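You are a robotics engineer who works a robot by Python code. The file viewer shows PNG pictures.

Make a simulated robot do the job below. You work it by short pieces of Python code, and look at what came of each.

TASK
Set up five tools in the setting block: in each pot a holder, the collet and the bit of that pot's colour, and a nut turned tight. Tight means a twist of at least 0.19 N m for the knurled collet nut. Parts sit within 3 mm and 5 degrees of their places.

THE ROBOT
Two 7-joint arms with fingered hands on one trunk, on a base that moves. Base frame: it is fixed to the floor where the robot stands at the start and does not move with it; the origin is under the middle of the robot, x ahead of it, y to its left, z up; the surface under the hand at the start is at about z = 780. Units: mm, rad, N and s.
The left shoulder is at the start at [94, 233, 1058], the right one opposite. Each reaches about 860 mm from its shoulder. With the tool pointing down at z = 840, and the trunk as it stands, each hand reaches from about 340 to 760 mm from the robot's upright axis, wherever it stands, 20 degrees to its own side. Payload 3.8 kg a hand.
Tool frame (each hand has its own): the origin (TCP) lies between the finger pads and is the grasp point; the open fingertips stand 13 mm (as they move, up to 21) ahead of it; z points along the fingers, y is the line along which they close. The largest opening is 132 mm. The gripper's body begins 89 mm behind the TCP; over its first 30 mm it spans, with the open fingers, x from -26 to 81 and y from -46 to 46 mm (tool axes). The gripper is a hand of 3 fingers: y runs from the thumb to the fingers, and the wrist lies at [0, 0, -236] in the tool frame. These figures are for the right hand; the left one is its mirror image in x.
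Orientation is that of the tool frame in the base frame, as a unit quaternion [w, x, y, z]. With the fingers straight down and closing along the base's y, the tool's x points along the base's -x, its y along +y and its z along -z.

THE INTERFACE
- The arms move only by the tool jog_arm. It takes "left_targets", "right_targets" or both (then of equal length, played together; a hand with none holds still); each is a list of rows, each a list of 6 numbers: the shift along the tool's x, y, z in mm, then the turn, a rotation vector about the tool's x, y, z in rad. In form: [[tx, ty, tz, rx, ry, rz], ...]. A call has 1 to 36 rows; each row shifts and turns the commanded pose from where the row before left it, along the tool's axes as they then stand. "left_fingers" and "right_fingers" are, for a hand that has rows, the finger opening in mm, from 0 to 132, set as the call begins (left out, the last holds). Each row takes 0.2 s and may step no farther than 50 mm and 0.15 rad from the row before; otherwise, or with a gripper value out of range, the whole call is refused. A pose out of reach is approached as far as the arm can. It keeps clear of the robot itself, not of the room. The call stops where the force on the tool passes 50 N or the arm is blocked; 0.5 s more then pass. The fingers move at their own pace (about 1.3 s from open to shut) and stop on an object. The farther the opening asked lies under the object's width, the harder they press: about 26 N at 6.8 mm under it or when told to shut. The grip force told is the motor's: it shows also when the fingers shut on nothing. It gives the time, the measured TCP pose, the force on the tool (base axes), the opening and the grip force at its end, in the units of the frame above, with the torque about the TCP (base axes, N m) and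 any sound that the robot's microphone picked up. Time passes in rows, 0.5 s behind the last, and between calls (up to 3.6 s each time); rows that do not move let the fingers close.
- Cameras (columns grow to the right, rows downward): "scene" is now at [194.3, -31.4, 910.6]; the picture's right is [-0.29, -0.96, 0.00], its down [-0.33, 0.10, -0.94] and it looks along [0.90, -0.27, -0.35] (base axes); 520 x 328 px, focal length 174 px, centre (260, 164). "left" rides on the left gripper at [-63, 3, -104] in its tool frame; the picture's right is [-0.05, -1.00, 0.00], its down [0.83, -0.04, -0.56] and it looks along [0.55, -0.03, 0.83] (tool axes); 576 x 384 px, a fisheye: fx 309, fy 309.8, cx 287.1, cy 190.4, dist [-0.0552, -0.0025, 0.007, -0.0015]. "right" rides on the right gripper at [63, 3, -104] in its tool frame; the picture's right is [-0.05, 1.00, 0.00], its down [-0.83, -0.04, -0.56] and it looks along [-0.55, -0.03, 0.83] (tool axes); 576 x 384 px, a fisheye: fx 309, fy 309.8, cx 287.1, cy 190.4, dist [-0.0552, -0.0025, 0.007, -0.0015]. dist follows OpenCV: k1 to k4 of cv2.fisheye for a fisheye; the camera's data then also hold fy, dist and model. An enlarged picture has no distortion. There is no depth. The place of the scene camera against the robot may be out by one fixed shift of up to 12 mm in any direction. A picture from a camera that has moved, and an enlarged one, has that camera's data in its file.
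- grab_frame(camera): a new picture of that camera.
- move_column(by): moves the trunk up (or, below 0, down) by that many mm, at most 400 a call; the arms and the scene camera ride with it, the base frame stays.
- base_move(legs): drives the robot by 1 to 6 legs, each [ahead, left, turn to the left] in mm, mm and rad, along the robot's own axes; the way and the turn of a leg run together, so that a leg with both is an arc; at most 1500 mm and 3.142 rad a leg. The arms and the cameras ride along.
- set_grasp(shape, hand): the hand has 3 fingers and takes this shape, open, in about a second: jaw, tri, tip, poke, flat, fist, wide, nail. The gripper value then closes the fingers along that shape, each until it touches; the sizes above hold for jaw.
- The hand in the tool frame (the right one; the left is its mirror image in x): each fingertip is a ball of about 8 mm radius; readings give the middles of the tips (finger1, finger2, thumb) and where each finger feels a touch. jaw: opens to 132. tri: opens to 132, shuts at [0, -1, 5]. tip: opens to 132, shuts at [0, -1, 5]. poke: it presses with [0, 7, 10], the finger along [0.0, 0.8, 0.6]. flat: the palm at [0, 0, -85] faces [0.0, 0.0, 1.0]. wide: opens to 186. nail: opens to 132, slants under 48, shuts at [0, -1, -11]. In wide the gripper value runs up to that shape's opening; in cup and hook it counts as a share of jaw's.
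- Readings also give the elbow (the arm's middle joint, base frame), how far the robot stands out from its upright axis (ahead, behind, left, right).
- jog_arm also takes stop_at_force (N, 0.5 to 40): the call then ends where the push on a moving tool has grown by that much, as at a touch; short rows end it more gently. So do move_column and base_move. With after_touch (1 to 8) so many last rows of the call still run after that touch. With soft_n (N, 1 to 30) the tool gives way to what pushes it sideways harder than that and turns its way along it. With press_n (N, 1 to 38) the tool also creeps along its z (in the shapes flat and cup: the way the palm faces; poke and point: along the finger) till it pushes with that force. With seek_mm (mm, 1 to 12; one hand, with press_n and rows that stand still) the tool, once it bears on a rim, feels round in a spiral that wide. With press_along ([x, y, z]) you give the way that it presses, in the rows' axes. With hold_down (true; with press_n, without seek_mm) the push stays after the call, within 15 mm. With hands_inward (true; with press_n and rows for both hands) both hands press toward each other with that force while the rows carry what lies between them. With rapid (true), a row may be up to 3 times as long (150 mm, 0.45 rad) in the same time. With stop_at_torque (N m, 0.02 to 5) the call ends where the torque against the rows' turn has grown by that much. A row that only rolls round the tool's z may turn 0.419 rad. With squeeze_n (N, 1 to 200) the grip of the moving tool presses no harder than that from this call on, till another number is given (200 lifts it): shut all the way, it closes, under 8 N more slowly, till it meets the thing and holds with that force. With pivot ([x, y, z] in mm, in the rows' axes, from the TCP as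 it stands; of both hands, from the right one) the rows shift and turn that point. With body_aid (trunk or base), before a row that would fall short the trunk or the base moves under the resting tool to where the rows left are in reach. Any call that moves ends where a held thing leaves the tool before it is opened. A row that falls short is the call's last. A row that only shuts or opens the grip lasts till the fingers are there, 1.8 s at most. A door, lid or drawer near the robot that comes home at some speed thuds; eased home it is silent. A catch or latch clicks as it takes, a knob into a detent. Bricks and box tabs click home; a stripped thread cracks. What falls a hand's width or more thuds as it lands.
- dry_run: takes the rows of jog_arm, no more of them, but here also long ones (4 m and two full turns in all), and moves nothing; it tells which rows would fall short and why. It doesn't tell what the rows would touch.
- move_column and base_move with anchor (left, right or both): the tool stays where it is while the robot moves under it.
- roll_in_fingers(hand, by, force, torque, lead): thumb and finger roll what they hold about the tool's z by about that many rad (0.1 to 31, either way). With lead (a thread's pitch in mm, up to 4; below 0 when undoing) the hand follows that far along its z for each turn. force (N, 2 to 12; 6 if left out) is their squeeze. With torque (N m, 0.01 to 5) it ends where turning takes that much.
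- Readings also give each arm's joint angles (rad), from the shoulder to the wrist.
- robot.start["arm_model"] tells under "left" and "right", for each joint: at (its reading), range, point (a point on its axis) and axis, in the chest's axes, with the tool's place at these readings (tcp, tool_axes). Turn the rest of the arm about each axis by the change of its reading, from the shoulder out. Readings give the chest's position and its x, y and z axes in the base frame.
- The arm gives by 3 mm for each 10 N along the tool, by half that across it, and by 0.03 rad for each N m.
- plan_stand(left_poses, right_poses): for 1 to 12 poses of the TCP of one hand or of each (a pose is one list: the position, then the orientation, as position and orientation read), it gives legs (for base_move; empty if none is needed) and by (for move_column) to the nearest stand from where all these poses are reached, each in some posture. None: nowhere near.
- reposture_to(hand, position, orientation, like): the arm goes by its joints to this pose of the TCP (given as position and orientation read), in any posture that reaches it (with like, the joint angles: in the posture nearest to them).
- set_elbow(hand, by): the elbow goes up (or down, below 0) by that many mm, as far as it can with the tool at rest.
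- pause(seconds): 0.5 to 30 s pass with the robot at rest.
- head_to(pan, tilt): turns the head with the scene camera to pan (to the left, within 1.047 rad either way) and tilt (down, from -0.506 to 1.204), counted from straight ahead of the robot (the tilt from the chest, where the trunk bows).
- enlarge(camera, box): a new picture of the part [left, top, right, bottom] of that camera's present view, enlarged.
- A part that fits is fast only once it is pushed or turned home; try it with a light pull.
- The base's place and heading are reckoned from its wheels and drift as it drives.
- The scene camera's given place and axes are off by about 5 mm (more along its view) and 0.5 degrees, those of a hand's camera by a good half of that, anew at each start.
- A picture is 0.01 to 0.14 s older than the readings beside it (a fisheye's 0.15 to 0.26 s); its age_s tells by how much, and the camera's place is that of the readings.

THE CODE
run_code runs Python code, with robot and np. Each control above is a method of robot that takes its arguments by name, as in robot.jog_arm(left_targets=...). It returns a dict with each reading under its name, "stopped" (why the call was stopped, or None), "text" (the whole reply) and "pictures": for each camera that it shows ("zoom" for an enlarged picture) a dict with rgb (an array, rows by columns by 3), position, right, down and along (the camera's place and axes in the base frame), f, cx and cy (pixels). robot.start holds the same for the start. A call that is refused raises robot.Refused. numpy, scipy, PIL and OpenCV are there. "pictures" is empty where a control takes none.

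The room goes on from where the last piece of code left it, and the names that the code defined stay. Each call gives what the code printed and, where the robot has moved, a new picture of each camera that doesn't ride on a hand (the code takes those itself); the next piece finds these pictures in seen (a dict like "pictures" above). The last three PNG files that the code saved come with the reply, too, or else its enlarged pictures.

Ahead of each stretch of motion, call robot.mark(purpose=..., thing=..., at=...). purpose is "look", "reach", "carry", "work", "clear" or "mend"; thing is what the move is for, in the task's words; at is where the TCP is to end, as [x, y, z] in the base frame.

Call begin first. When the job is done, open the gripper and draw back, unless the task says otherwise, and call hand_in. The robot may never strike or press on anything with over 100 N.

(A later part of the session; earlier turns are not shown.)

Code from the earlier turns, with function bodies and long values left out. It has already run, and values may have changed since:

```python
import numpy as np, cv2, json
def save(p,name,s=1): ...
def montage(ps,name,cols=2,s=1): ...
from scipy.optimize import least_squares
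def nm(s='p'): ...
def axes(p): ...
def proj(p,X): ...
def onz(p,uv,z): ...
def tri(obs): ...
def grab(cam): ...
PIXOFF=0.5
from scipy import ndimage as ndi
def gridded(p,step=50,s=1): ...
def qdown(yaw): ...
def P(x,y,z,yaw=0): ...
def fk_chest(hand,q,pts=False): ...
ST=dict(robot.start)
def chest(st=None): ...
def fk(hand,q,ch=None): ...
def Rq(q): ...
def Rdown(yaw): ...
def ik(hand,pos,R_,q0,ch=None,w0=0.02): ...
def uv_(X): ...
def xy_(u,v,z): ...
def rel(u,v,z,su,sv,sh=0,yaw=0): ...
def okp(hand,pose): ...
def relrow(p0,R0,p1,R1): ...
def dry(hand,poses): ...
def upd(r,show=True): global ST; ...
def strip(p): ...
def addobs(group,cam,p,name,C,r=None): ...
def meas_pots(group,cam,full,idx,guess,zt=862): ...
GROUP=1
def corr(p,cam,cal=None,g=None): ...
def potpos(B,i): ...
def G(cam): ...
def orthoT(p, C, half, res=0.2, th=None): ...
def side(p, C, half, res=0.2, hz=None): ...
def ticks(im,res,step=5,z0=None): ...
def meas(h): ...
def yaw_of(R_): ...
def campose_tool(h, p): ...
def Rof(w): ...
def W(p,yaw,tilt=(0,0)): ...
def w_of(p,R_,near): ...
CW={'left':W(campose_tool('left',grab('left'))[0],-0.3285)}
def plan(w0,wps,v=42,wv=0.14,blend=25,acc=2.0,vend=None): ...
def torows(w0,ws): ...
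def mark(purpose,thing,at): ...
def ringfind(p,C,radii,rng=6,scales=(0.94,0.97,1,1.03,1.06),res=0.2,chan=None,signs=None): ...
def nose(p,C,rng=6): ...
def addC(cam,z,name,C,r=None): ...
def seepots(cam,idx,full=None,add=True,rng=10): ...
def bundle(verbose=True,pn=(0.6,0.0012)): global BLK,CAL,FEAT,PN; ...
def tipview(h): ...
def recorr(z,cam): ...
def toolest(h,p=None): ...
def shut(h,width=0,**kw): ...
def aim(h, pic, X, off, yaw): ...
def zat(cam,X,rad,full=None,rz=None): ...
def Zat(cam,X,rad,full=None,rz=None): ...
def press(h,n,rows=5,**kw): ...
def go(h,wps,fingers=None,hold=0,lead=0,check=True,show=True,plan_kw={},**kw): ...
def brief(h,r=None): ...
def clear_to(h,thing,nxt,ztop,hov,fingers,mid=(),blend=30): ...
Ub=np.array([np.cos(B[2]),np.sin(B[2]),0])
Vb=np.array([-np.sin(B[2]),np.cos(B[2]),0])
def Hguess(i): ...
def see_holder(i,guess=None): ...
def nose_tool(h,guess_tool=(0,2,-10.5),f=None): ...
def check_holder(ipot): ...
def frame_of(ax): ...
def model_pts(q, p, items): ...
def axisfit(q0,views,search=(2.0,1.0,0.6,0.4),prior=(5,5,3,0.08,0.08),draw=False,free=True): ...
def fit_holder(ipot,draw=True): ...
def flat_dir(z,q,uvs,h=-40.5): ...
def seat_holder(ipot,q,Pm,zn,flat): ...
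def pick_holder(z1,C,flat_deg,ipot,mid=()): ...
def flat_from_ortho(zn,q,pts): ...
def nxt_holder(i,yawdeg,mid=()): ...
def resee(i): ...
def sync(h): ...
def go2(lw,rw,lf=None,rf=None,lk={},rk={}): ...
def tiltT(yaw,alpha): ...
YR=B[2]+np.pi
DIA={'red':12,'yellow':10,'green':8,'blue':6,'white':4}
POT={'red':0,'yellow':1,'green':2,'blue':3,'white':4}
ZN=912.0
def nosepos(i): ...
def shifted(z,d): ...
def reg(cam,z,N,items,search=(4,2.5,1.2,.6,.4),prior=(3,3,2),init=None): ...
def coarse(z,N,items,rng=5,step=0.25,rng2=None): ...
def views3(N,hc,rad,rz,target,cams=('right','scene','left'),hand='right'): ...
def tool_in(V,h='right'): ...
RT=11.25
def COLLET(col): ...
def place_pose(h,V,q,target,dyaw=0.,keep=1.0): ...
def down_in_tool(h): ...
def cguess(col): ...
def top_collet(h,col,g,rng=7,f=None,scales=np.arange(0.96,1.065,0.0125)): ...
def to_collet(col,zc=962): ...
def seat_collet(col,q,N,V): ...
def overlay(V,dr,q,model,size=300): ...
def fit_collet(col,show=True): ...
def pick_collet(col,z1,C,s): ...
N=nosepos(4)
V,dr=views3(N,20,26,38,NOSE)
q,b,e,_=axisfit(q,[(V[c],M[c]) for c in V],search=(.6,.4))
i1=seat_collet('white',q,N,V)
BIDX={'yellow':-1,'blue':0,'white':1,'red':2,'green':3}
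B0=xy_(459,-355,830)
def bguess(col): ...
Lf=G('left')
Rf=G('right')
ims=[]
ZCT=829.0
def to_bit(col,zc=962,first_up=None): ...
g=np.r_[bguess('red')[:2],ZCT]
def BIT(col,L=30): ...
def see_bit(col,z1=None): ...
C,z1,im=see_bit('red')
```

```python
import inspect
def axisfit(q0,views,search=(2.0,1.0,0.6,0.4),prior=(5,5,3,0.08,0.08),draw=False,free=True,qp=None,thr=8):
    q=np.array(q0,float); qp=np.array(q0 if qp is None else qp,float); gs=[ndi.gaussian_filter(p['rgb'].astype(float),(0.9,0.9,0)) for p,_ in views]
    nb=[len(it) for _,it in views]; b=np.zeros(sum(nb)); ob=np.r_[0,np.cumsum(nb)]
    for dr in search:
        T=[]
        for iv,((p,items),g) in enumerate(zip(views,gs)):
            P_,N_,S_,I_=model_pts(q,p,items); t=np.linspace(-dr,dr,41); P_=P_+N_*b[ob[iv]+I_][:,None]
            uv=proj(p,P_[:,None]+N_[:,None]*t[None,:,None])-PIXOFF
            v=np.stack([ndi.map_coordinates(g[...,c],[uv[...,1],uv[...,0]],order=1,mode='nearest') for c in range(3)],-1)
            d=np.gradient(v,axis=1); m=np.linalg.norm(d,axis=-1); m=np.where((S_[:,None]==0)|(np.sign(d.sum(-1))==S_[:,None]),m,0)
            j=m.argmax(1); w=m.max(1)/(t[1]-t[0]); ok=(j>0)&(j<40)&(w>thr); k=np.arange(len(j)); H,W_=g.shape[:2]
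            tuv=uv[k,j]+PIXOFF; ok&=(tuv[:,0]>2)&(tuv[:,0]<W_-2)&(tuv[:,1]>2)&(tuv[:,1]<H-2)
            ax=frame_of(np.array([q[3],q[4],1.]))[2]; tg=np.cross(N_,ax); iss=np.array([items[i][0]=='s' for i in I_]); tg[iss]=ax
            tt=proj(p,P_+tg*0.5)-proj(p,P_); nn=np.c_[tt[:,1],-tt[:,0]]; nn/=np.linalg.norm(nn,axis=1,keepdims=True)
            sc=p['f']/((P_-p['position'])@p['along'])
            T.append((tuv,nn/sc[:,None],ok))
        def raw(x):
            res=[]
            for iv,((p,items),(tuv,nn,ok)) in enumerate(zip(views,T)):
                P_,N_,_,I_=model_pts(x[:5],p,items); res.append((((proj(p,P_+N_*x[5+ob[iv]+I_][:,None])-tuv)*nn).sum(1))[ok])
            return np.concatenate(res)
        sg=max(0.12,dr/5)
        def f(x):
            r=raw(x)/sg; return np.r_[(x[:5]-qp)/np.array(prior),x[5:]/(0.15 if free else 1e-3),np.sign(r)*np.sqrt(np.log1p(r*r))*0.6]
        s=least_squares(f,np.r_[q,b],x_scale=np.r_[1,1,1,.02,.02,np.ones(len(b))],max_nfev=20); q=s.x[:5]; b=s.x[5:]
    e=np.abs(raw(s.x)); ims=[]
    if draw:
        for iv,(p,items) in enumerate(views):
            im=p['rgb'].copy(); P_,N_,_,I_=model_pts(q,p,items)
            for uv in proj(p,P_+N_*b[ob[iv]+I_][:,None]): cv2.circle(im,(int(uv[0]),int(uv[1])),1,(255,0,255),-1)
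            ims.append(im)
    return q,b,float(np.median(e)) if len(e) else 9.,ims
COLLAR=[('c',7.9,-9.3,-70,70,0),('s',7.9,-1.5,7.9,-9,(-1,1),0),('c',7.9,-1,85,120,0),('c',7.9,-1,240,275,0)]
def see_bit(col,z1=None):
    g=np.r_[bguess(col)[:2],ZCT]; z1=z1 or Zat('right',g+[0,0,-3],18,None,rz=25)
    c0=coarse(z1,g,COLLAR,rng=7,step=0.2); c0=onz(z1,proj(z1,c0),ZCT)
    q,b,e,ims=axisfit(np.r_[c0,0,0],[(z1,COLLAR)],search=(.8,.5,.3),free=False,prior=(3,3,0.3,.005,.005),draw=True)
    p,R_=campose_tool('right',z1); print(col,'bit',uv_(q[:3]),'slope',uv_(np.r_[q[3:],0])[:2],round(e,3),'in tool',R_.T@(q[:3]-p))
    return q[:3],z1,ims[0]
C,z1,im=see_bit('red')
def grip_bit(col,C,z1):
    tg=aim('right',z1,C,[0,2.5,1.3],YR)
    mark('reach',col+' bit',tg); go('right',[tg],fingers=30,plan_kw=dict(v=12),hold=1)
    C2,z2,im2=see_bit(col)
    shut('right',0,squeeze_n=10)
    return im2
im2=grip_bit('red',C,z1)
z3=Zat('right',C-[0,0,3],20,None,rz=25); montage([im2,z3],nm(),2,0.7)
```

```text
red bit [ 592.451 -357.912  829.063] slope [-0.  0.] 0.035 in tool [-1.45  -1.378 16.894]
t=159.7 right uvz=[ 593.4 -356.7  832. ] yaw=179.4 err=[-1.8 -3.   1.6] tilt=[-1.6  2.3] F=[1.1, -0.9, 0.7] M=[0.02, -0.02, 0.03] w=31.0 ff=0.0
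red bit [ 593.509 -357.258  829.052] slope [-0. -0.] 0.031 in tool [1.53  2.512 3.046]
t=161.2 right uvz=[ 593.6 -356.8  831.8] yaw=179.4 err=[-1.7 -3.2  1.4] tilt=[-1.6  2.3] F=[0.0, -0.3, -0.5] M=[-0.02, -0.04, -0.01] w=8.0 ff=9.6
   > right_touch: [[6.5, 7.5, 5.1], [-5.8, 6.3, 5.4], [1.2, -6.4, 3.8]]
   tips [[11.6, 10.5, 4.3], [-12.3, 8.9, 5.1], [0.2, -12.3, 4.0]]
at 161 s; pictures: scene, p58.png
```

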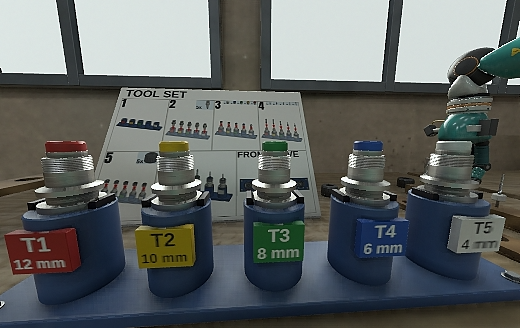

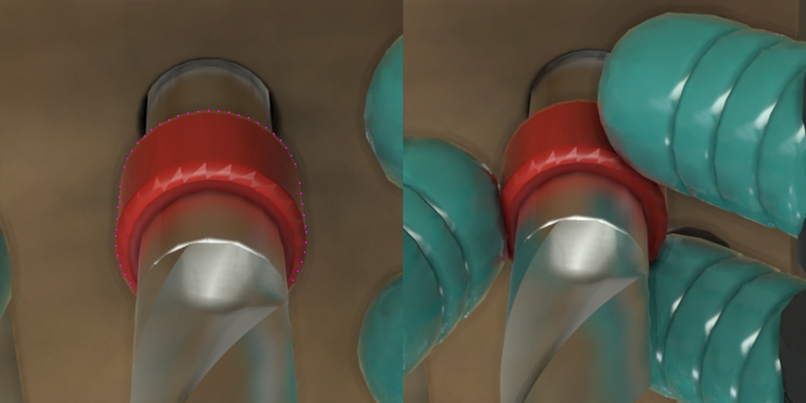

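```python
Cc=np.r_[C[:2],828]; z=Zat('left',Cc,30,None,rz=30)
save(ticks(side(z,Cc,26,0.08,hz=22)[0],0.08,z0=828),nm())
```

```text
at 161 s; pictures: p59.png
```

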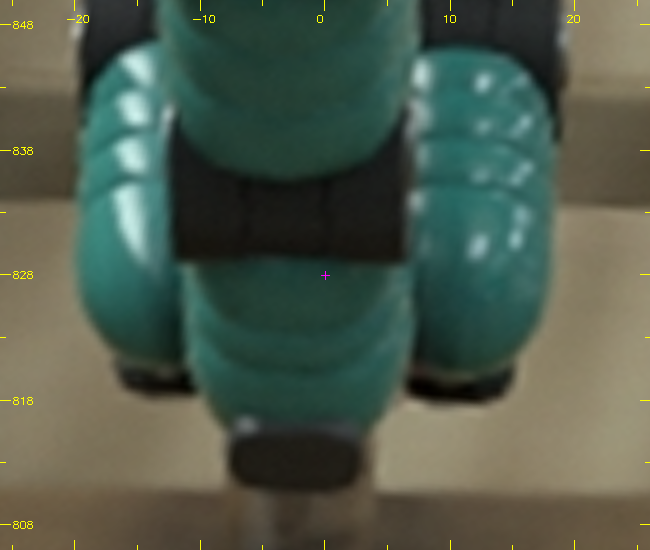

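```python
ZCOL=ZN+13.7
def colpos(i): return np.r_[potpos(BLK[GROUP],i)[:2],ZCOL]
def carry_bit(col,zh=985,zt=995):
    sync('right'); y=YR
    Pp=colpos(POT[col]); hov=W(Pp-Rdown(y)@[0.5,2.5,0],y); hov[2]=zh
    w0=CW['right'].copy(); up=w0.copy(); up[2]=zt; over=hov.copy(); over[2]=zt; over[:3]-=Vb*15
    u=uv_(w0[:3])[0]; mid=[W(xy_(470,-185,zt),y)] if u>560 and POT[col]<4 else []
    mark('carry',col+' bit',hov)
    w1=w0.copy(); w1[2]+=26; ws1=np.array([w0+(w1-w0)*t for t in (0.12,0.42,1.0)])
    ws2=plan(w1,[up,*mid,over,hov],blend=[60]+[60]*len(mid)+[30],v=40,acc=1.6)
    ws=np.vstack([ws1,ws2]); rows=torows(w0,ws)+[[0.]*6]*2
    t=robot.dry_run(right_targets=rows)['text']; assert t.startswith('every row'),t
    r=upd(robot.jog_arm(right_targets=rows)); CW['right']=ws[-1].copy(); brief('right',r)
carry_bit('red')
Nc=colpos(0); zr=Zat('right',Nc+[0,0,25],22,None,rz=40); zs_=Zat('scene',Nc+[0,0,40],22,None,rz=60); zl=Zat('left',Nc+[0,0,40],30,None,rz=60)
Cc=Nc+[0,0,40]
save(np.hstack([zr['rgb'],ticks(side(zs_,Cc,26,0.2,hz=57.6)[0],0.2,z0=Cc[2]),ticks(side(zl,Cc,26,0.2,hz=57.6)[0],0.2,z0=Cc[2])]),nm())
```

```text
t=166.5 right uvz=[422.2 266.4 981.6] yaw=179.3 err=[-1.5 -0.3 -3.4] tilt=[-1.6  2.3] F=[0.7, -0.4, -0.9] M=[0.02, 0.01, 0.01] w=8.6 ff=9.7
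   > right_touch: [[7.5, 7.7, 4.7], [-6.3, 5.2, 4.9], [1.4, -5.8, 3.5]]
at 167 s; pictures: scene, p60.png
```

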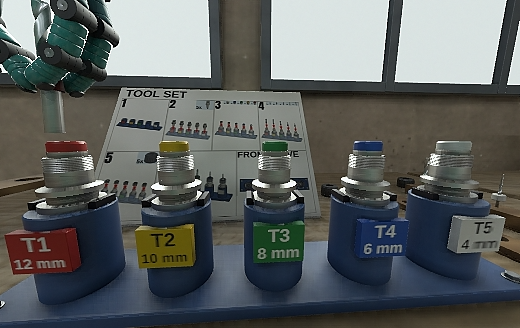

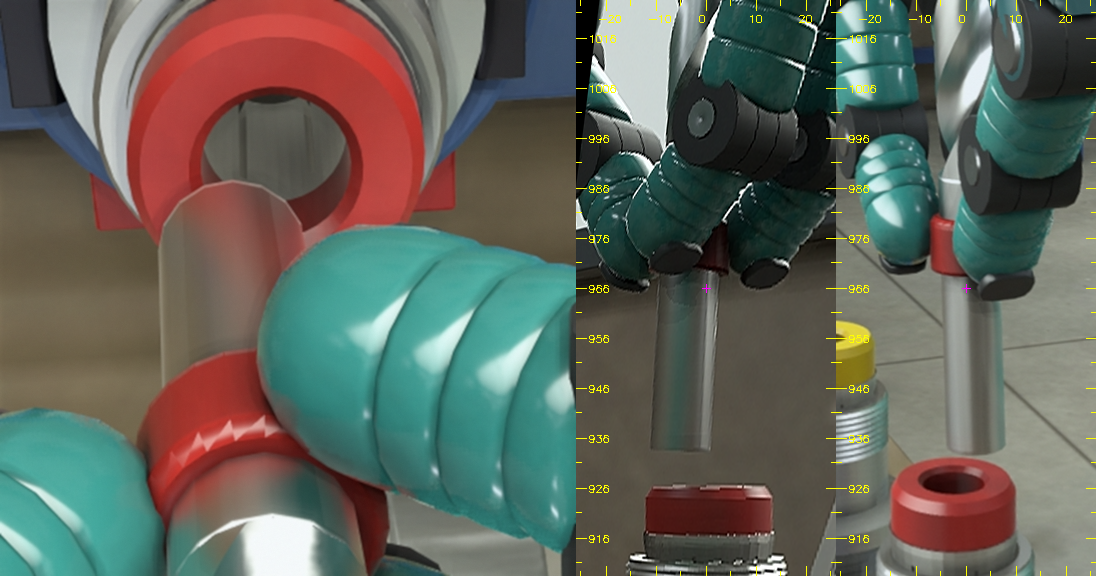

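```python
def CTOP(col):
    rh=DIA[col]/2+1.2
    return {'right':[('c',rh,0,-100,100,0),('c',RT,0,-100,100,0),('c',12.6,-2,-70,70,0)],
            'scene':[('s',12.6,-2.5,12.6,-8.5,(-1,1),0),('c',RT,0,120,240,0),('c',12.6,-9.3,-50,50,0)],
            'left':[('s',12.6,-2.5,12.6,-8.5,(-1,1),0),('c',RT,0,110,250,0),('c',rh,0,0,354,0)]}
def SHANK(col):
    r=DIA[col]/2
    return {'right':[('s',r,1,r,16,(-1,1),0),('c',r,0,-80,80,0)],'scene':[('s',r,1,r,28,(-1,1),0),('c',r,0,-70,70,0)],'left':[('s',r,1,r,26,(-1,1),0),('c',r,0,-75,75,0)]}
def views3(N,hc,rad,rz,target,cams=('right','scene','left'),hand='right',zprior=1.0):
    V={}; dr={}
    for cam in cams:
        z=Zat(cam,N+[0,0,hc],rad+(4 if cam==hand else 0),None,rz=rz)
        c0=coarse(z,N,target[cam],rng=2.5 if cam=='scene' else 5,rng2=1.0 if cam=='scene' else 5,step=0.2)
        q,b,e,ims=axisfit(np.r_[c0,0,0],[(z,target[cam])],search=(.7,.45,.3),prior=(1.5,1.5,zprior,1e-4,1e-4),free=False,draw=True,qp=np.r_[N,0,0])
        print('  reg',cam,np.round(uv_(q[:3]-N),2),round(e,3),end=';'); V[cam]=shifted(z,N-q[:3]); dr[cam]=ims[0]
    print(); return V,dr
INHAND={}
def fit_bit(col,show=True,cams=('right','scene','left'),size=340):
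    N=colpos(POT[col]); V,dr=views3(N,14,17,28,CTOP(col),cams); M=SHANK(col); p,R_=tool_in(V)
    if col in INHAND:
        t,a=INHAND[col]; a=R_@a; q=np.r_[p+R_@t,a[:2]/a[2]]; rng=1.5
    else:
        a=R_@[0,0.03,-1]; q=np.r_[p+R_@[1,1.5,47.5],a[:2]/a[2]]; rng=5
    for k in range(2):
        gs=coarse(V['scene'],q,M['scene'],rng=rng,step=0.2); gr=coarse(V['right'],np.r_[gs,q[3:]],M['right'],rng=rng,step=0.15)
        X,e=tri([(V['scene'],proj(V['scene'],gs)),(V['right'],proj(V['right'],gr))]); q[:3]=X; rng=1.0
    q,b,e,_=axisfit(q,[(V[c],M[c]) for c in V],search=(1.2,.8,.5),free=False,prior=(2,2,2,.05,.05))
    q,b,e,_=axisfit(q,[(V[c],M[c]) for c in V],search=(.4,.3))
    INHAND[col]=(R_.T@(q[:3]-p),R_.T@np.r_[q[3:],1])
    print('tip-bore',uv_(q[:3]-N),'slope',uv_(np.r_[q[3:],0])[:2],'b',np.round(b,2),'e',round(e,3),'in tool',*INHAND[col])
    if show: overlay(V,dr,q,M,size)
    return q,N,V
q,N,V=fit_bit('red',size=420)
```

```text
reg right [-0.64 -0.05  1.4 ] 0.056;  reg scene [ 0.09 -0.78  0.43] 0.014;  reg left [ 1.67 -2.37  1.  ] 0.047;
tip-bore [-4.033  3.993  6.911] slope [ 0.025 -0.043] b [-0.06  0.09 -0.03  0.   -0.29 -0.02] e 0.035 in tool [-0.345  0.077 48.737] [ 0.021  0.044 -1.   ]
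at 167 s; pictures: p61.png
```

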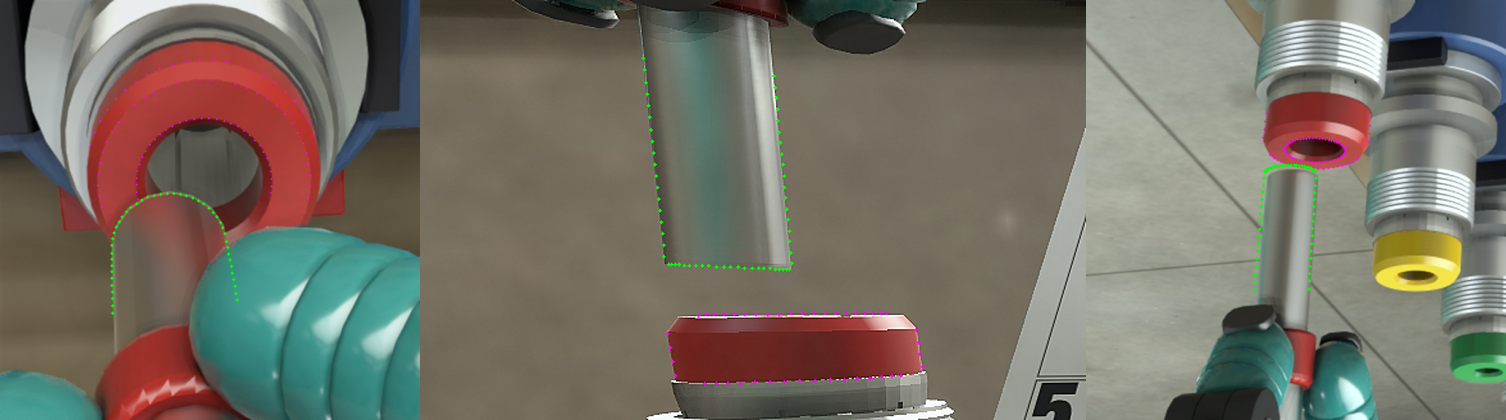

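```python
def align_bit(col,q,N,V,h=3.0,**kw):
    tg=place_pose('right',V,q,N+[0,0,h])
    mark('carry',col+' bit',tg); go('right',[tg],hold=2,plan_kw=dict(v=6,wv=0.03,acc=1))
    return fit_bit(col,**kw)
q,N,V=align_bit('red',q,N,V)
```

```text
t=167.6 right uvz=[427.  265.2 980. ] yaw=179.4 err=[ 0.5 -0.2 -1. ] tilt=[-52.   -7.2] F=[0.4, 0.9, -0.8] M=[0.0, -0.01, -0.03] w=8.6 ff=10.1
   > right_touch: [[7.1, 6.5, 4.3], [-6.2, 5.3, 4.5], [1.2, -5.6, 2.8]]
  reg right [ 0.3  -3.14  0.31] 0.072;  reg scene [-0.02 -0.58  0.43] 0.009;  reg left [ 1.87 -2.06  0.94] 0.052;
tip-bore [2.634 2.339 3.596] slope [-0.032 -0.074] b [ 0.11 -0.03  0.02 -0.   -0.11 -0.07] e 0.063 in tool [ 0.033  0.054 48.462] [-0.009  0.122 -0.996]
at 168 s; pictures: scene, p62.png
```

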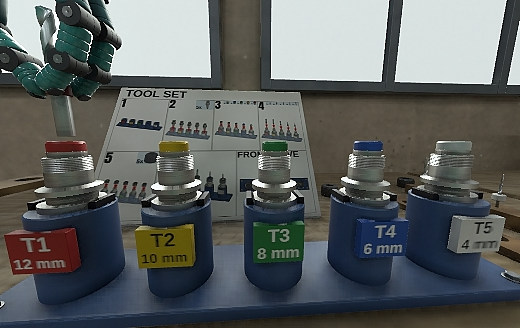

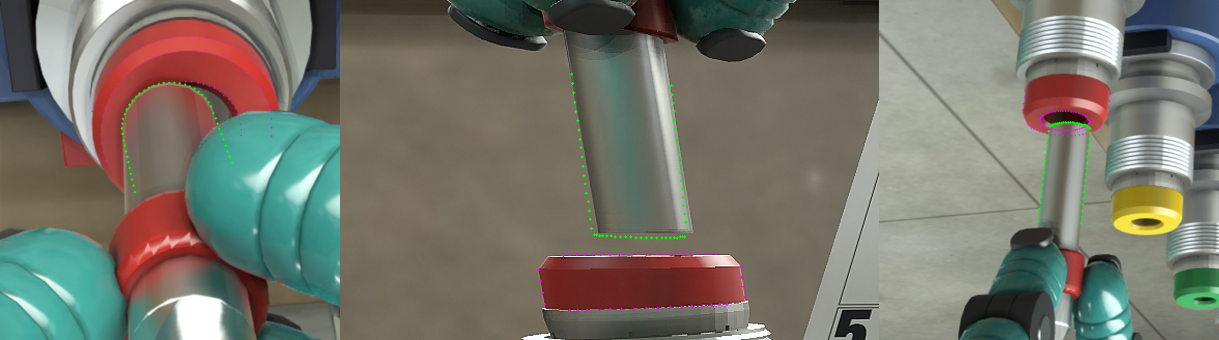

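```python
def tealmask(z):
    hsv=cv2.cvtColor(cv2.GaussianBlur(z['rgb'],(0,0),1.5),cv2.COLOR_RGB2HSV)
    m=((hsv[...,0]>=79)&(hsv[...,0]<=97)&(hsv[...,1]>85)).astype(np.uint8)
    m=cv2.morphologyEx(m,cv2.MORPH_OPEN,np.ones((7,7),np.uint8)); m=cv2.morphologyEx(m,cv2.MORPH_CLOSE,np.ones((15,15),np.uint8))
    return cv2.dilate(m,np.ones((9,9),np.uint8))>0
def cylmask(z,o,ax,r,h0,h1):
    e1,e2,ax=frame_of(np.asarray(ax,float)); a=np.linspace(0,2*np.pi,40)[:,None]
    P_=np.vstack([o+ax*h+r*(np.cos(a)*e1+np.sin(a)*e2) for h in(h0,h1)])
    m=np.zeros(z['rgb'].shape[:2],np.uint8); cv2.fillConvexPoly(m,cv2.convexHull(np.round(proj(z,P_)).astype(np.int32)),1); return m>0
def masked(z,m):
    # smooth away everything under the mask so that it gives no edges
    z=dict(z); im=z['rgb'].astype(np.float32); w=(~m).astype(np.float32)
    fill=cv2.GaussianBlur(im*w[...,None],(0,0),3)/np.maximum(cv2.GaussianBlur(w,(0,0),3),1e-4)[...,None]
    far=cv2.GaussianBlur(im*w[...,None],(0,0),25)/np.maximum(cv2.GaussianBlur(w,(0,0),25),1e-4)[...,None]
    z['mask']=m; return z
_src=inspect.getsource(axisfit) if False else None
def _inmask(p,uv):
    if 'mask' not in p: return np.zeros(uv.shape[:-1],bool)
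    H,W_=p['mask'].shape; return p['mask'][np.clip(np.round(uv[...,1]).astype(int),0,H-1),np.clip(np.round(uv[...,0]).astype(int),0,W_-1)]
def axisfit(q0,views,search=(2.0,1.0,0.6,0.4),prior=(5,5,3,0.08,0.08),draw=False,free=True,qp=None,thr=8):
    q=np.array(q0,float); qp=np.array(q0 if qp is None else qp,float); gs=[ndi.gaussian_filter(p['rgb'].astype(float),(0.9,0.9,0)) for p,_ in views]
    nb=[len(it) for _,it in views]; b=np.zeros(sum(nb)); ob=np.r_[0,np.cumsum(nb)]
    for dr in search:
        T=[]
        for iv,((p,items),g) in enumerate(zip(views,gs)):
            P_,N_,S_,I_=model_pts(q,p,items); t=np.linspace(-dr,dr,41); P_=P_+N_*b[ob[iv]+I_][:,None]
            ax=frame_of(np.array([q[3],q[4],1.]))[2]; tg=np.cross(N_,ax); iss=np.array([items[i][0]=='s' for i in I_]); tg[iss]=ax
            u0=proj(p,P_); tt=proj(p,P_+tg*0.5)-u0; nn=np.c_[tt[:,1],-tt[:,0]]; nn/=np.linalg.norm(nn,axis=1,keepdims=True)
            nn*=np.where(((proj(p,P_+N_)-u0)*nn).sum(1)<0,-1,1)[:,None]
            sc=p['f']/((P_-p['position'])@p['along'])
            uv=u0[:,None]+(nn*sc[:,None])[:,None]*t[None,:,None]-PIXOFF
            v=np.stack([ndi.map_coordinates(g[...,c],[uv[...,1],uv[...,0]],order=1,mode='nearest') for c in range(3)],-1)
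            d=np.gradient(v,axis=1); m=np.linalg.norm(d,axis=-1); m=np.where((S_[:,None]==0)|(np.sign(d.sum(-1))==S_[:,None]),m,0); m[_inmask(p,uv)]=0
            j=m.argmax(1); w=m.max(1)/(t[1]-t[0]); ok=(j>0)&(j<40)&(w>thr)&~_inmask(p,u0); k=np.arange(len(j)); H,W_=g.shape[:2]
            tuv=uv[k,j]+PIXOFF; ok&=(tuv[:,0]>2)&(tuv[:,0]<W_-2)&(tuv[:,1]>2)&(tuv[:,1]<H-2)
            T.append((tuv,nn/sc[:,None],ok))
        def raw(x):
            res=[]
            for iv,((p,items),(tuv,nn,ok)) in enumerate(zip(views,T)):
                P_,N_,_,I_=model_pts(x[:5],p,items); res.append((((proj(p,P_+N_*x[5+ob[iv]+I_][:,None])-tuv)*nn).sum(1))[ok])
            return np.concatenate(res)
        sg=max(0.12,dr/5)
        def f(x):
            r=raw(x)/sg; return np.r_[(x[:5]-qp)/np.array(prior),x[5:]/(0.15 if free else 1e-3),np.sign(r)*np.sqrt(np.log1p(r*r))*0.6]
        s=least_squares(f,np.r_[q,b],x_scale=np.r_[1,1,1,.02,.02,np.ones(len(b))],max_nfev=20); q=s.x[:5]; b=s.x[5:]
    e=np.abs(raw(s.x)); ims=[]
    if draw:
        for iv,(p,items) in enumerate(views):
            im=p['rgb'].copy(); P_,N_,_,I_=model_pts(q,p,items); U=proj(p,P_+N_*b[ob[iv]+I_][:,None])
            for uv in U[~_inmask(p,U)]: cv2.circle(im,(int(uv[0]),int(uv[1])),2 if im.shape[0]>400 else 1,(255,255,0) if im[...,0].mean()>1.3*im[...,1].mean() else (255,0,255),-1)
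            ims.append(im)
    return q,b,float(np.median(e)) if len(e) else 9.,ims
def coarse(z,N,items,rng=5,step=0.25,rng2=None):
    g=ndi.gaussian_filter(z['rgb'].astype(np.float32),(1.5,1.5,0)); gy,gx=np.gradient(g,axis=(0,1))
    if 'mask' in z: gx[z['mask']]=0; gy[z['mask']]=0
    q=np.r_[N,0,0] if len(N)==3 else N
    P_,N_,_,I_=model_pts(q,z,items); ax=np.array([0,0,1.])
    iss=np.array([items[k][0]=='s' for k in I_]); tg=np.cross(N_,ax); tg[iss]=ax
    tt=proj(z,P_+tg*.5)-proj(z,P_); nn=np.c_[tt[:,1],-tt[:,0]]; nn/=np.linalg.norm(nn,axis=1,keepdims=True)
    d=q[:3]-z['position']; d/=np.linalg.norm(d); e1=np.cross(d,ax); e1/=np.linalg.norm(e1); e2=np.cross(d,e1)
    o=np.arange(-rng,rng+1e-6,step); r2=rng if rng2 is None else rng2; o2=np.arange(-r2,r2+1e-6,step)
    D=(o[:,None,None]*e1+o2[None,:,None]*e2).reshape(-1,3)
    U=proj(z,P_[None]+D[:,None])-PIXOFF; H,W_=g.shape[:2]
    xi=np.clip(np.round(U[...,0]).astype(int),0,W_-1); yi=np.clip(np.round(U[...,1]).astype(int),0,H-1)
    m=np.linalg.norm(gx[yi,xi]*nn[None,:,0,None]+gy[yi,xi]*nn[None,:,1,None],axis=-1); sc=(m/(m+4)).mean(1)-0.0005*np.linalg.norm(D,axis=1)
    return q[:3]+D[sc.argmax()]
def CTOP(col):
    rh=DIA[col]/2+1.2
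    return {'right':[('c',rh,0,-110,110,0),('c',RT,0,-110,110,0),('c',12.6,-2,-95,95,0),('c',12.6,-9.3,-70,70,0),('s',12.6,-2,12.6,-9,(-1,1),0)],
            'scene':[('s',12.6,-2.5,12.6,-8.5,(-1,1),0),('c',RT,0,120,240,0),('c',12.6,-9.3,-50,50,0)],
            'left':[('s',12.6,-2.5,12.6,-8.5,(-1,1),0),('c',RT,0,110,250,0),('c',rh,0,-100,100,0),('c',12.6,-9.3,-60,60,0)]}
def views3(N,hc,rad,rz,target,cams=('right','scene','left'),hand='right',zprior=1.0,occl=None):
    V={}; dr={}
    for cam in cams:
        z=Zat(cam,N+[0,0,hc],rad+(4 if cam==hand else 0),None,rz=rz); z['mask']=tealmask(z); zz=dict(z)
        if cam==hand and occl is not None: zz['mask']=z['mask']|occl(z)
        c0=coarse(zz,N,target[cam],rng=2.5 if cam=='scene' else 4,rng2=1.0 if cam=='scene' else 4,step=0.16)
        q,b,e,ims=axisfit(np.r_[c0,0,0],[(zz,target[cam])],search=(.6,.4,.3),prior=(1.5,1.5,zprior,1e-4,1e-4),free=False,draw=True,qp=np.r_[N,0,0])
        print('  reg',cam,np.round(uv_(q[:3]-N),2),round(e,3),end=';'); V[cam]=shifted(z,N-q[:3]); dr[cam]=ims[0]
    print(); return V,dr
def fit_bit(col,show=True,cams=('right','scene','left'),size=340):
    N=colpos(POT[col]); M=SHANK(col); occl=None
    if col in INHAND:
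        def occl(z):
            p,R_=campose_tool('right',z); t,a=INHAND[col]; return cylmask(z,p+R_@t,R_@a,DIA[col]/2+0.5,-0.5,45)
    V,dr=views3(N,14,17,28,CTOP(col),cams,occl=occl); p,R_=tool_in(V)
    if col in INHAND:
        t,a=INHAND[col]; a=R_@a; q=np.r_[p+R_@t,a[:2]/a[2]]; rng=1.5
    else:
        a=R_@[0,0.03,-1]; q=np.r_[p+R_@[0,0.5,47.5],a[:2]/a[2]]; rng=4.5
    for k in range(2):
        gs=coarse(V['scene'],q,M['scene'],rng=max(rng,2),step=0.2); gr=coarse(V['right'],np.r_[gs,q[3:]] if rng>2 else q,M['right'],rng=rng,step=0.15)
        X,e=tri([(V['scene'],proj(V['scene'],gs)),(V['right'],proj(V['right'],gr))]); q[:3]=X; rng=1.0
    q,b,e,_=axisfit(q,[(V[c],M[c]) for c in V],search=(1.0,.7,.5),free=False,prior=(2,2,2,.03,.03))
    q,b,e,_=axisfit(q,[(V[c],M[c]) for c in V],search=(.4,.3))
    INHAND[col]=(R_.T@(q[:3]-p),R_.T@np.r_[q[3:],1])
    print('tip-bore',uv_(q[:3]-N),'slope',uv_(np.r_[q[3:],0])[:2],'b',np.round(b,2),'e',round(e,3),'in tool',*INHAND[col])
    if show: overlay(V,dr,q,M,size)
    return q,N,V
INHAND['red']=(np.array([-0.345,0.077,48.737]),np.array([0.021,0.044,-1.]))
q,N,V=fit_bit('red',size=400)
```

```text
reg right [ 0.22 -3.23  0.15] 0.076;  reg scene [ 0.28 -0.27  0.44] 0.096;  reg left [ 1.46 -3.18  0.54] 0.072;
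tip-bore [2.514 2.357 3.886] slope [ 0.022 -0.012] b [ 0.06  0.07  0.16  0.   -0.01 -0.02] e 0.055 in tool [-0.164  0.13  48.33 ] [ 0.044  0.059 -0.998]
at 168 s; pictures: p63.png
```

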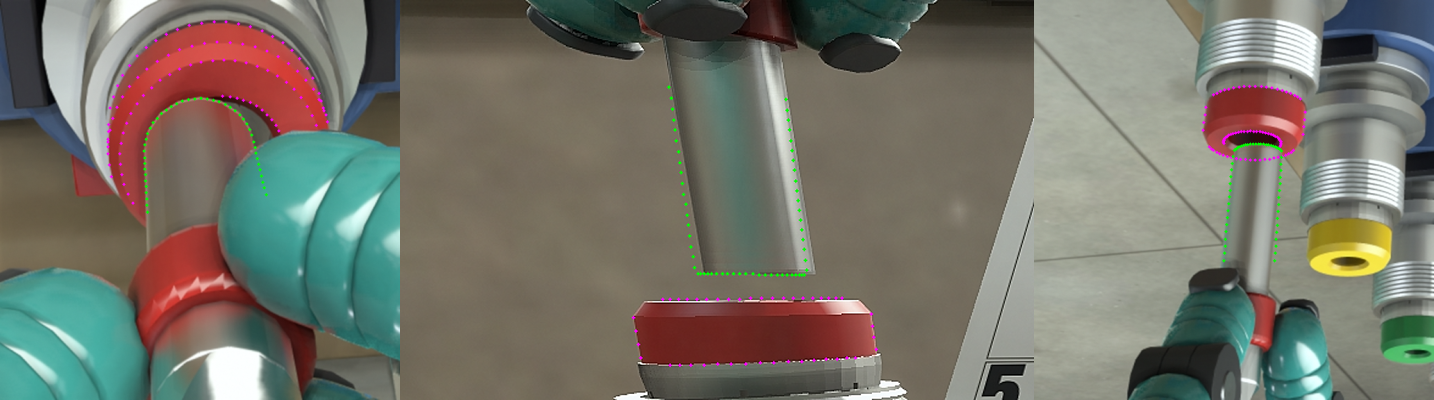

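```python
r=upd(robot.pause(seconds=0.6)); brief('right')
q,N,V=fit_bit('red',size=400)
```

```text
t=168.2 right uvz=[426.9 265.3 980. ] yaw=179.4 err=[ 0.5 -0.1 -1. ] tilt=[-52.   -7.2] F=[-0.8, -0.3, -1.0] M=[0.0, 0.0, 0.01] w=7.9 ff=10.1
  reg right [ 0.81 -1.83  0.07] 0.078;  reg scene [ 0.22 -0.54  0.23] 0.098;  reg left [ 1.31 -3.13  0.52] 0.059;
tip-bore [2.017 1.626 4.015] slope [-0.002 -0.012] b [-0.02 -0.07  0.01  0.   -0.07 -0.08] e 0.047 in tool [ 0.046 -0.463 48.261] [ 0.02   0.059 -0.998]
at 168 s; pictures: scene, p64.png
```

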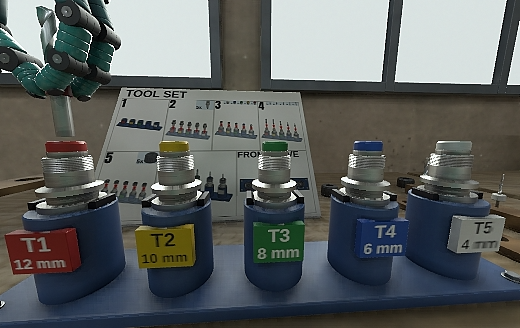

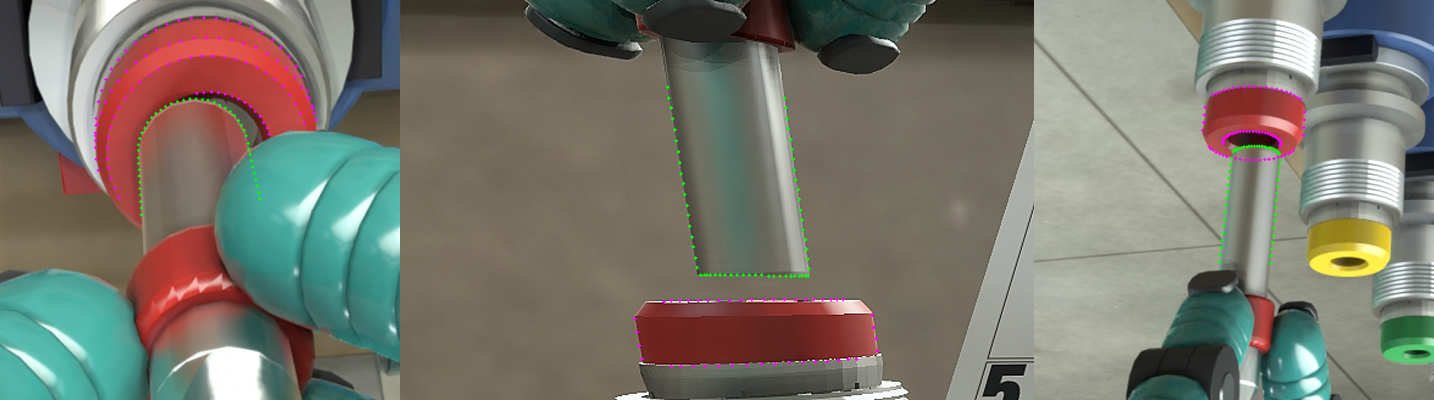

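```python
def align_bit(col,q,N,V,h=2.5,keep=1.0,**kw):
    tg=place_pose('right',V,q,N+[0,0,h],keep=keep)
    mark('carry',col+' bit',tg); go('right',[tg],hold=5,plan_kw=dict(v=6,wv=0.03,acc=1))
    return fit_bit(col,**kw)
q,N,V=align_bit('red',q,N,V,size=300)
```

```text
t=169.7 right uvz=[425.5 264.7 976.1] yaw=179.4 err=[ 1.2  0.1 -3.4] tilt=[-60.8   0.4] F=[0.5, -0.8, 0.0] M=[-0.02, 0.0, 0.0] w=7.9 ff=9.8
   > right_touch: [[7.4, 7.2, 4.8], [-6.3, 5.1, 4.6], [1.2, -6.2, 2.7]]
  reg right [-0.4  -0.65  1.49] 0.064;  reg scene [ 0.14 -0.76  0.16] 0.082;  reg left [ 1.31 -3.22  0.46] 0.074;
tip-bore [0.889 0.375 1.83 ] slope [-0.001 -0.009] b [ 0.04 -0.06  0.   -0.   -0.08  0.1 ] e 0.047 in tool [-0.21  -0.598 48.994] [ 0.02   0.063 -0.998]
at 170 s; pictures: scene, p65.png
```

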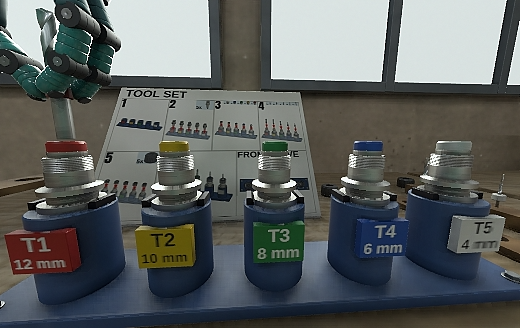

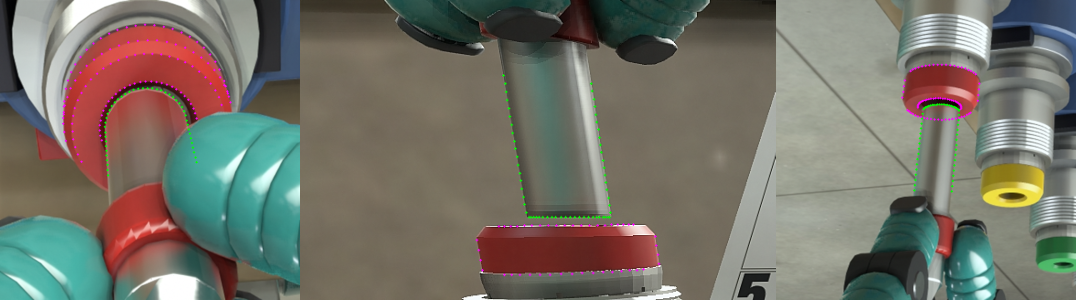

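```python
def insert_bit(col,q,N,V,depth=31,f=5):
    a=place_pose('right',V,q,N+[0,0,0.8]); b=a.copy(); b[2]-=depth+0.8
    w0=CW['right'].copy(); zs=[0,2,4.5,8,12.5,17,21.5,26,29.5,depth+0.8]
    ws=np.array([a-[0,0,z,0,0,0] for z in zs]); rows=torows(w0,ws)
    mark('carry',col+' bit',b)
    r=upd(robot.jog_arm(right_targets=rows,stop_at_force=f)); CW['right']=ws[-1].copy(); brief('right',r)
    if r['stopped']: sync('right')
    return r
def look_bit(col):
    N=colpos(POT[col]); Cc=N+[0,0,8]; zs_=Zat('scene',Cc,20,None,rz=22); zr=Zat('right',Cc,20,None,rz=20)
    save(np.hstack([ticks(side(zs_,Cc,26,0.125,hz=20)[0],0.125,z0=Cc[2]),cv2.resize(zr['rgb'],(320,320),interpolation=cv2.INTER_AREA)]),nm())
r=insert_bit('red',q,N,V); look_bit('red')
```

```text
t=172.0 right uvz=[424.8 265.3 943. ] yaw=179.3 err=[ 1.4  0.6 -3.7] tilt=[-68.6   1.8] F=[0.0, 0.2, -0.9] M=[0.01, 0.03, -0.01] w=7.6 ff=9.9
   > right_touch: [[7.1, 6.3, 4.6], [-5.5, 4.9, 5.2], [1.4, -5.9, 4.7]]
at 172 s; pictures: scene, p66.png
```

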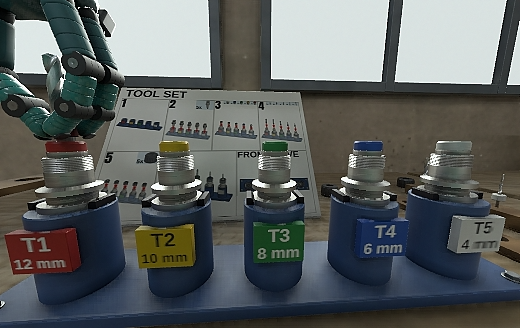

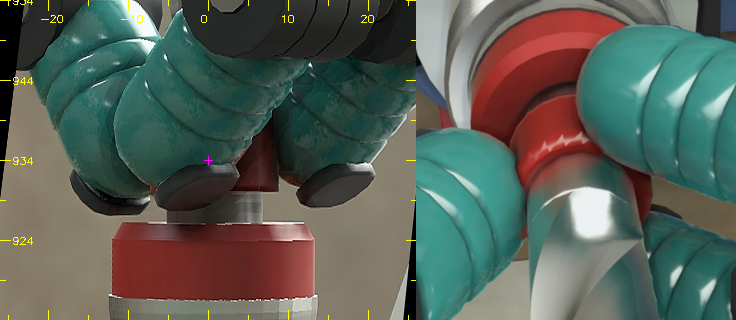

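```python
def home_bit(col):
    mark('work',col+' bit',CW['right'][:3]-[0,0,4]); press('right',3,4,press_along=down_in_tool('right'))
    mark('clear',col+' bit',CW['right'])
    r=upd(robot.jog_arm(right_targets=[[0.]*6],right_fingers=42.)); brief('right',r)
    look_bit(col)
home_bit('red')
```

```text
t=173.2 right uvz=[425.  265.1 941.4] yaw=179.4 err=[ 1.5  0.4 -5.3] tilt=[-68.6   1.8] F=[0.4, 0.0, 2.1] M=[0.0, 0.01, 0.04] w=7.6 ff=10.6
   > right_touch: [[7.1, 5.5, 5.1], [-6.7, 5.1, 8.3], [0.8, -6.2, 3.6]]
   mean [0.13, -0.33, 1.45]
t=174.7 right uvz=[425.6 265.5 940. ] yaw=179.4 err=[ 0.7  0.2 -1.4] tilt=[-68.6   1.8] F=[-1.1, 0.2, -0.1] M=[0.01, 0.04, 0.02] w=43.7 ff=0.1
at 175 s; pictures: scene, p67.png
```

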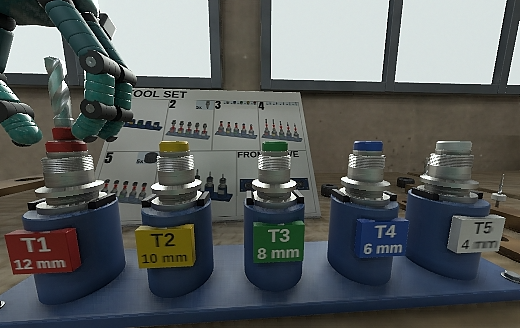

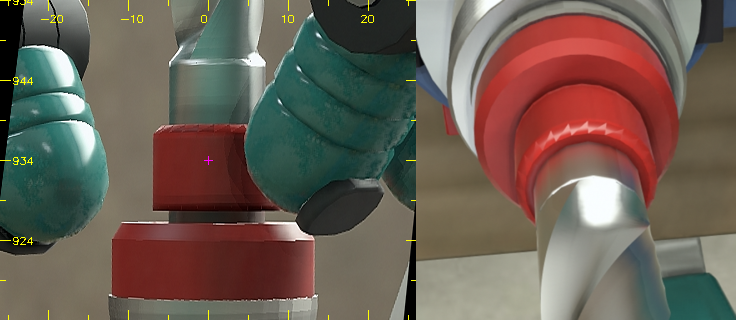

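```python
B0=xy_(456.5,-356.5,830)
def to_bit(col):
    g=bguess(col); hov=W([g[0],g[1],845],YR); hov[:3]+=Vb*2.5
    w=CW['right'].copy(); a=w.copy(); a[2]+=14; out=W(w[:3]+Ub*52,YR); out[2]=972
    v0=uv_(w[:3])[1]; u=uv_(g)[0]; pre=hov.copy(); pre[2]=945
    mids=[W(xy_(476,-190,965),YR)] if v0>-100 else []
    mark('reach',col+' bit',hov)
    go('right',[a,out,*mids,pre,hov],hold=4,plan_kw=dict(blend=[10,25]+[60]*len(mids)+[30]))
    return see_bit(col)
C,z1,im=to_bit('yellow'); save(cv2.resize(im,(320,320),interpolation=cv2.INTER_AREA),nm())
```

```text
t=179.9 right uvz=[ 390.7 -354.9  844.2] yaw=179.5 err=[ 1.9 -2.2 -0.8] tilt=[2.3 1.6] F=[0.5, 0.6, 1.1] M=[0.02, -0.02, 0.03] w=43.5 ff=0.0
yellow bit [ 387.841 -357.482  829.087] slope [-0.  0.] 0.022 in tool [-0.398  1.815 15.967]
at 180 s; pictures: scene, p68.png
```

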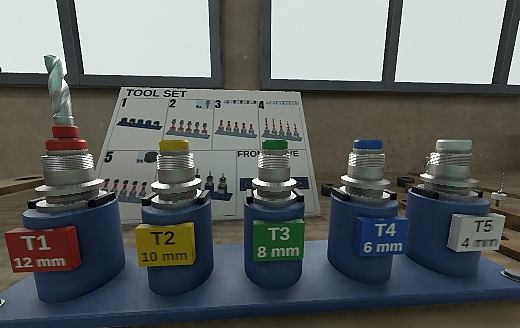

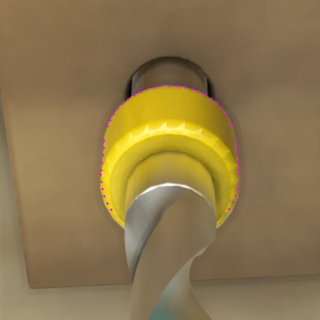

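```python
def grip_bit(col,C,z1):
    tg=aim('right',z1,C,[0,2.3,1.5],YR)
    mark('reach',col+' bit',tg); go('right',[tg],fingers=30,plan_kw=dict(v=12))
    shut('right',0,squeeze_n=10); assert 4<ST['right_grip_width']<13
def carry_bit(col,zh=981,zt=992):
    sync('right'); y=YR
    Pp=colpos(POT[col]); tl=tiltT(y,-0.04); hov=W([0,0,0],y,tl); hov[:3]=Pp-Rof(hov)@[0,0,47]; hov[2]=zh
    w0=CW['right'].copy(); up=w0.copy(); up[2]=zt; over=hov.copy(); over[2]=zt; over[:3]-=Vb*15
    u=uv_(w0[:3])[0]; mid=[W(xy_(470,-185,zt),y)] if u>560 and POT[col]<4 else []
    mark('carry',col+' bit',hov)
    w1=w0.copy(); w1[2]+=26; ws1=np.array([w0+(w1-w0)*t for t in (0.12,0.42,1.0)])
    ws2=plan(w1,[up,*mid,over,hov],blend=[60]+[60]*len(mid)+[30],v=40,acc=1.6)
    ws=np.vstack([ws1,ws2]); rows=torows(w0,ws)+[[0.]*6]*5
    t=robot.dry_run(right_targets=rows)['text']; assert t.startswith('every row'),t
    r=upd(robot.jog_arm(right_targets=rows)); CW['right']=ws[-1].copy(); brief('right',r)
grip_bit('yellow',C,z1); carry_bit('yellow')
q,N,V=fit_bit('yellow')
```

```text
t=181.2 right uvz=[ 390.  -352.9  830. ] yaw=179.5 err=[ 2.1 -0.7 -0.5] tilt=[2.3 1.6] F=[0.3, 0.1, 0.4] M=[-0.02, -0.01, 0.0] w=30.2 ff=0.0
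t=182.5 right uvz=[ 390.  -353.1  830.2] yaw=179.4 err=[ 2.  -0.9 -0.3] tilt=[2.3 1.6] F=[0.0, -1.1, 0.1] M=[0.02, -0.01, 0.04] w=6.4 ff=6.7
   > right_touch: [[5.4, 7.2, 4.9], [-5.7, 8.6, 4.7], [0.0, -6.0, 3.7]]
   tips [[11.6, 9.9, 4.9], [-12.2, 11.1, 4.6], [0.0, -12.5, 4.0]]
t=187.8 right uvz=[422.1 171.8 979.4] yaw=180.0 err=[-0.9  0.8 -1.6] tilt=[-39.1   8.6] F=[-0.2, -0.1, -0.8] M=[0.0, -0.07, 0.01] w=6.0 ff=9.7
   > right_touch: [[7.3, 7.1, 5.2], [-6.8, 6.7, 4.4], [-0.1, -5.2, 4.6]]
  reg right [-0.83 -0.47  0.56] 0.074;  reg scene [2.07 0.91 0.21] 0.06;  reg left [ 2.01 -1.94  0.59] 0.058;
tip-bore [-2.891  0.59   7.716] slope [-0.017 -0.002] b [ 0.07 -0.16 -0.04 -0.   -0.07 -0.1 ] e 0.062 in tool [ 0.077  1.978 46.322] [-0.015  0.041 -0.999]
at 188 s; pictures: scene, p69.png
```

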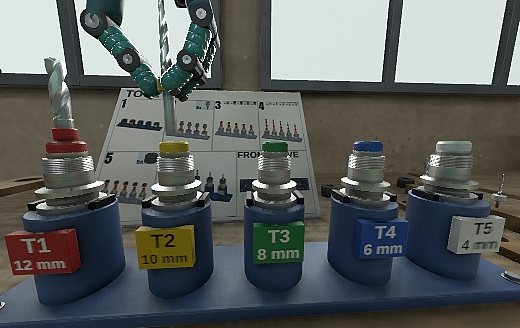

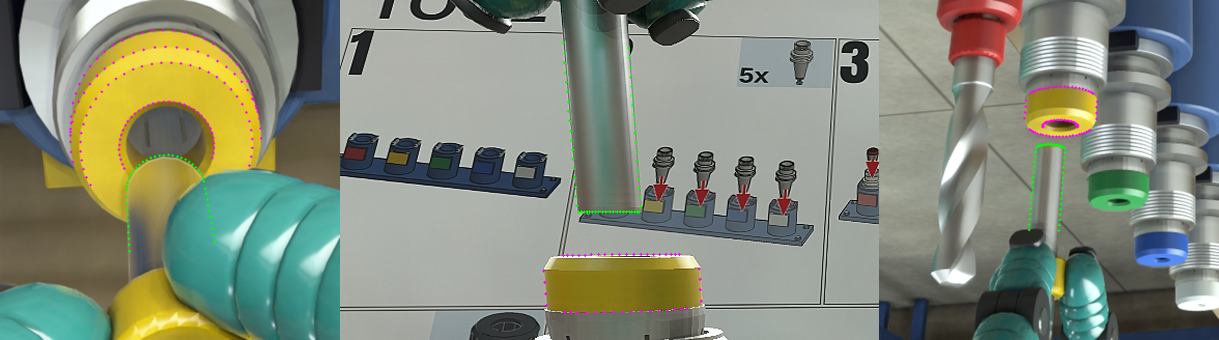

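```python
q,N,V=align_bit('yellow',q,N,V,size=260)
off=np.linalg.norm((q[:3]-N)[:2]); print(off)
if off<1.3 and 0.5<q[2]-N[2]<4.5:
    r=insert_bit('yellow',q,N,V,depth=29.5)
    if not r['stopped']: home_bit('yellow')
    else: look_bit('yellow')
```

```text
t=189.3 right uvz=[423.9 172.2 976.8] yaw=180.1 err=[-2.4  2.3  1. ] tilt=[-38.4  24.7] F=[0.5, -0.2, -0.5] M=[0.0, -0.02, -0.02] w=6.0 ff=10.0
   > right_touch: [[7.2, 6.9, 4.7], [-7.0, 7.5, 4.2], [0.0, -4.8, 4.1]]
  reg right [ 0.29 -0.89  0.64] 0.058;  reg scene [2.38 1.   0.2 ] 0.071;  reg left [ 1.95 -1.92  0.64] 0.072;
tip-bore [-1.332 -0.385  3.305] slope [0.018 0.018] b [ 0.01 -0.1  -0.04 -0.   -0.12 -0.05] e 0.05 in tool [-0.167  1.999 46.644] [ 0.007  0.026 -1.   ]
1.3863585301644414
at 189 s; pictures: scene, p70.png
```

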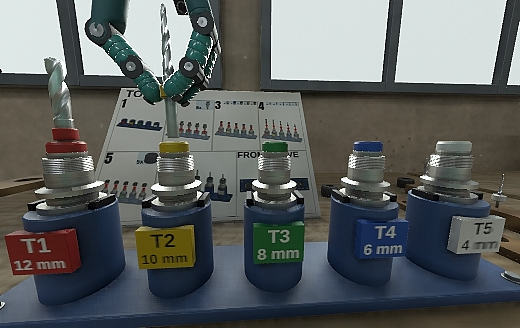

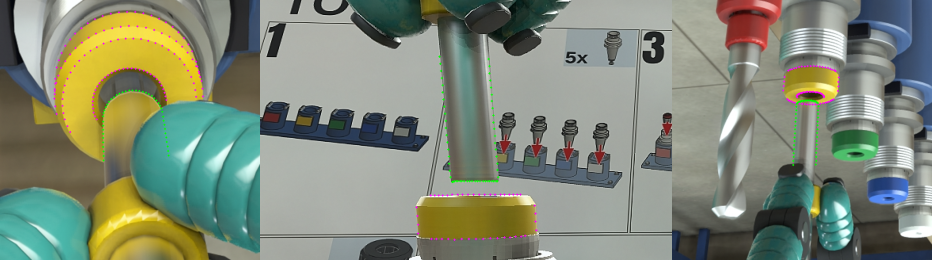

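```python
def insert_bit(col,q,N,V,depth=29.5,f=5,keep=0.6):
    a=place_pose('right',V,q,N+[0,0,1.5],keep=keep); b=a.copy(); b[2]-=depth+1.5
    w0=CW['right'].copy(); zs=[0,1,3,5.5,9,13.5,18,22.5,27,depth+1.5]
    ws=np.array([a-[0,0,z,0,0,0] for z in zs]); rows=torows(w0,ws)
    mark('carry',col+' bit',b)
    r=upd(robot.jog_arm(right_targets=rows,stop_at_force=f)); CW['right']=ws[-1].copy(); brief('right',r)
    if r['stopped']: sync('right')
    return r
r=insert_bit('yellow',q,N,V)
if not r['stopped']: home_bit('yellow')
else: look_bit('yellow')
```

```text
t=191.8 right uvz=[426.8 171.1 943.5] yaw=180.0 err=[-0.8  0.7  0.5] tilt=[-32.5  11.6] F=[-0.4, 0.6, 0.3] M=[-0.02, -0.02, 0.0] w=5.1 ff=7.3
   > right_touch: [[7.0, 7.0, 5.3], [-6.8, 7.1, 5.1], [-0.6, -5.3, 4.1]]
t=193.1 right uvz=[427.3 171.1 942.6] yaw=180.0 err=[-0.3  0.6 -0.4] tilt=[-32.5  11.6] F=[-0.2, 0.6, 1.5] M=[-0.09, -0.03, -0.01] w=6.9 ff=7.6
   > right_touch: [[7.8, 7.9, 8.1], [-6.9, 7.0, 4.2], [-0.7, -5.6, 4.3]]
   mean [-0.28, -0.14, 2.37]
t=194.3 right uvz=[426.8 170.7 940.7] yaw=180.0 err=[-0.6 -0.2 -1.9] tilt=[-32.5  11.6] F=[0.4, -0.3, -0.2] M=[0.0, 0.0, -0.02] w=43.5 ff=0.0
at 194 s; pictures: scene, p71.png
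```

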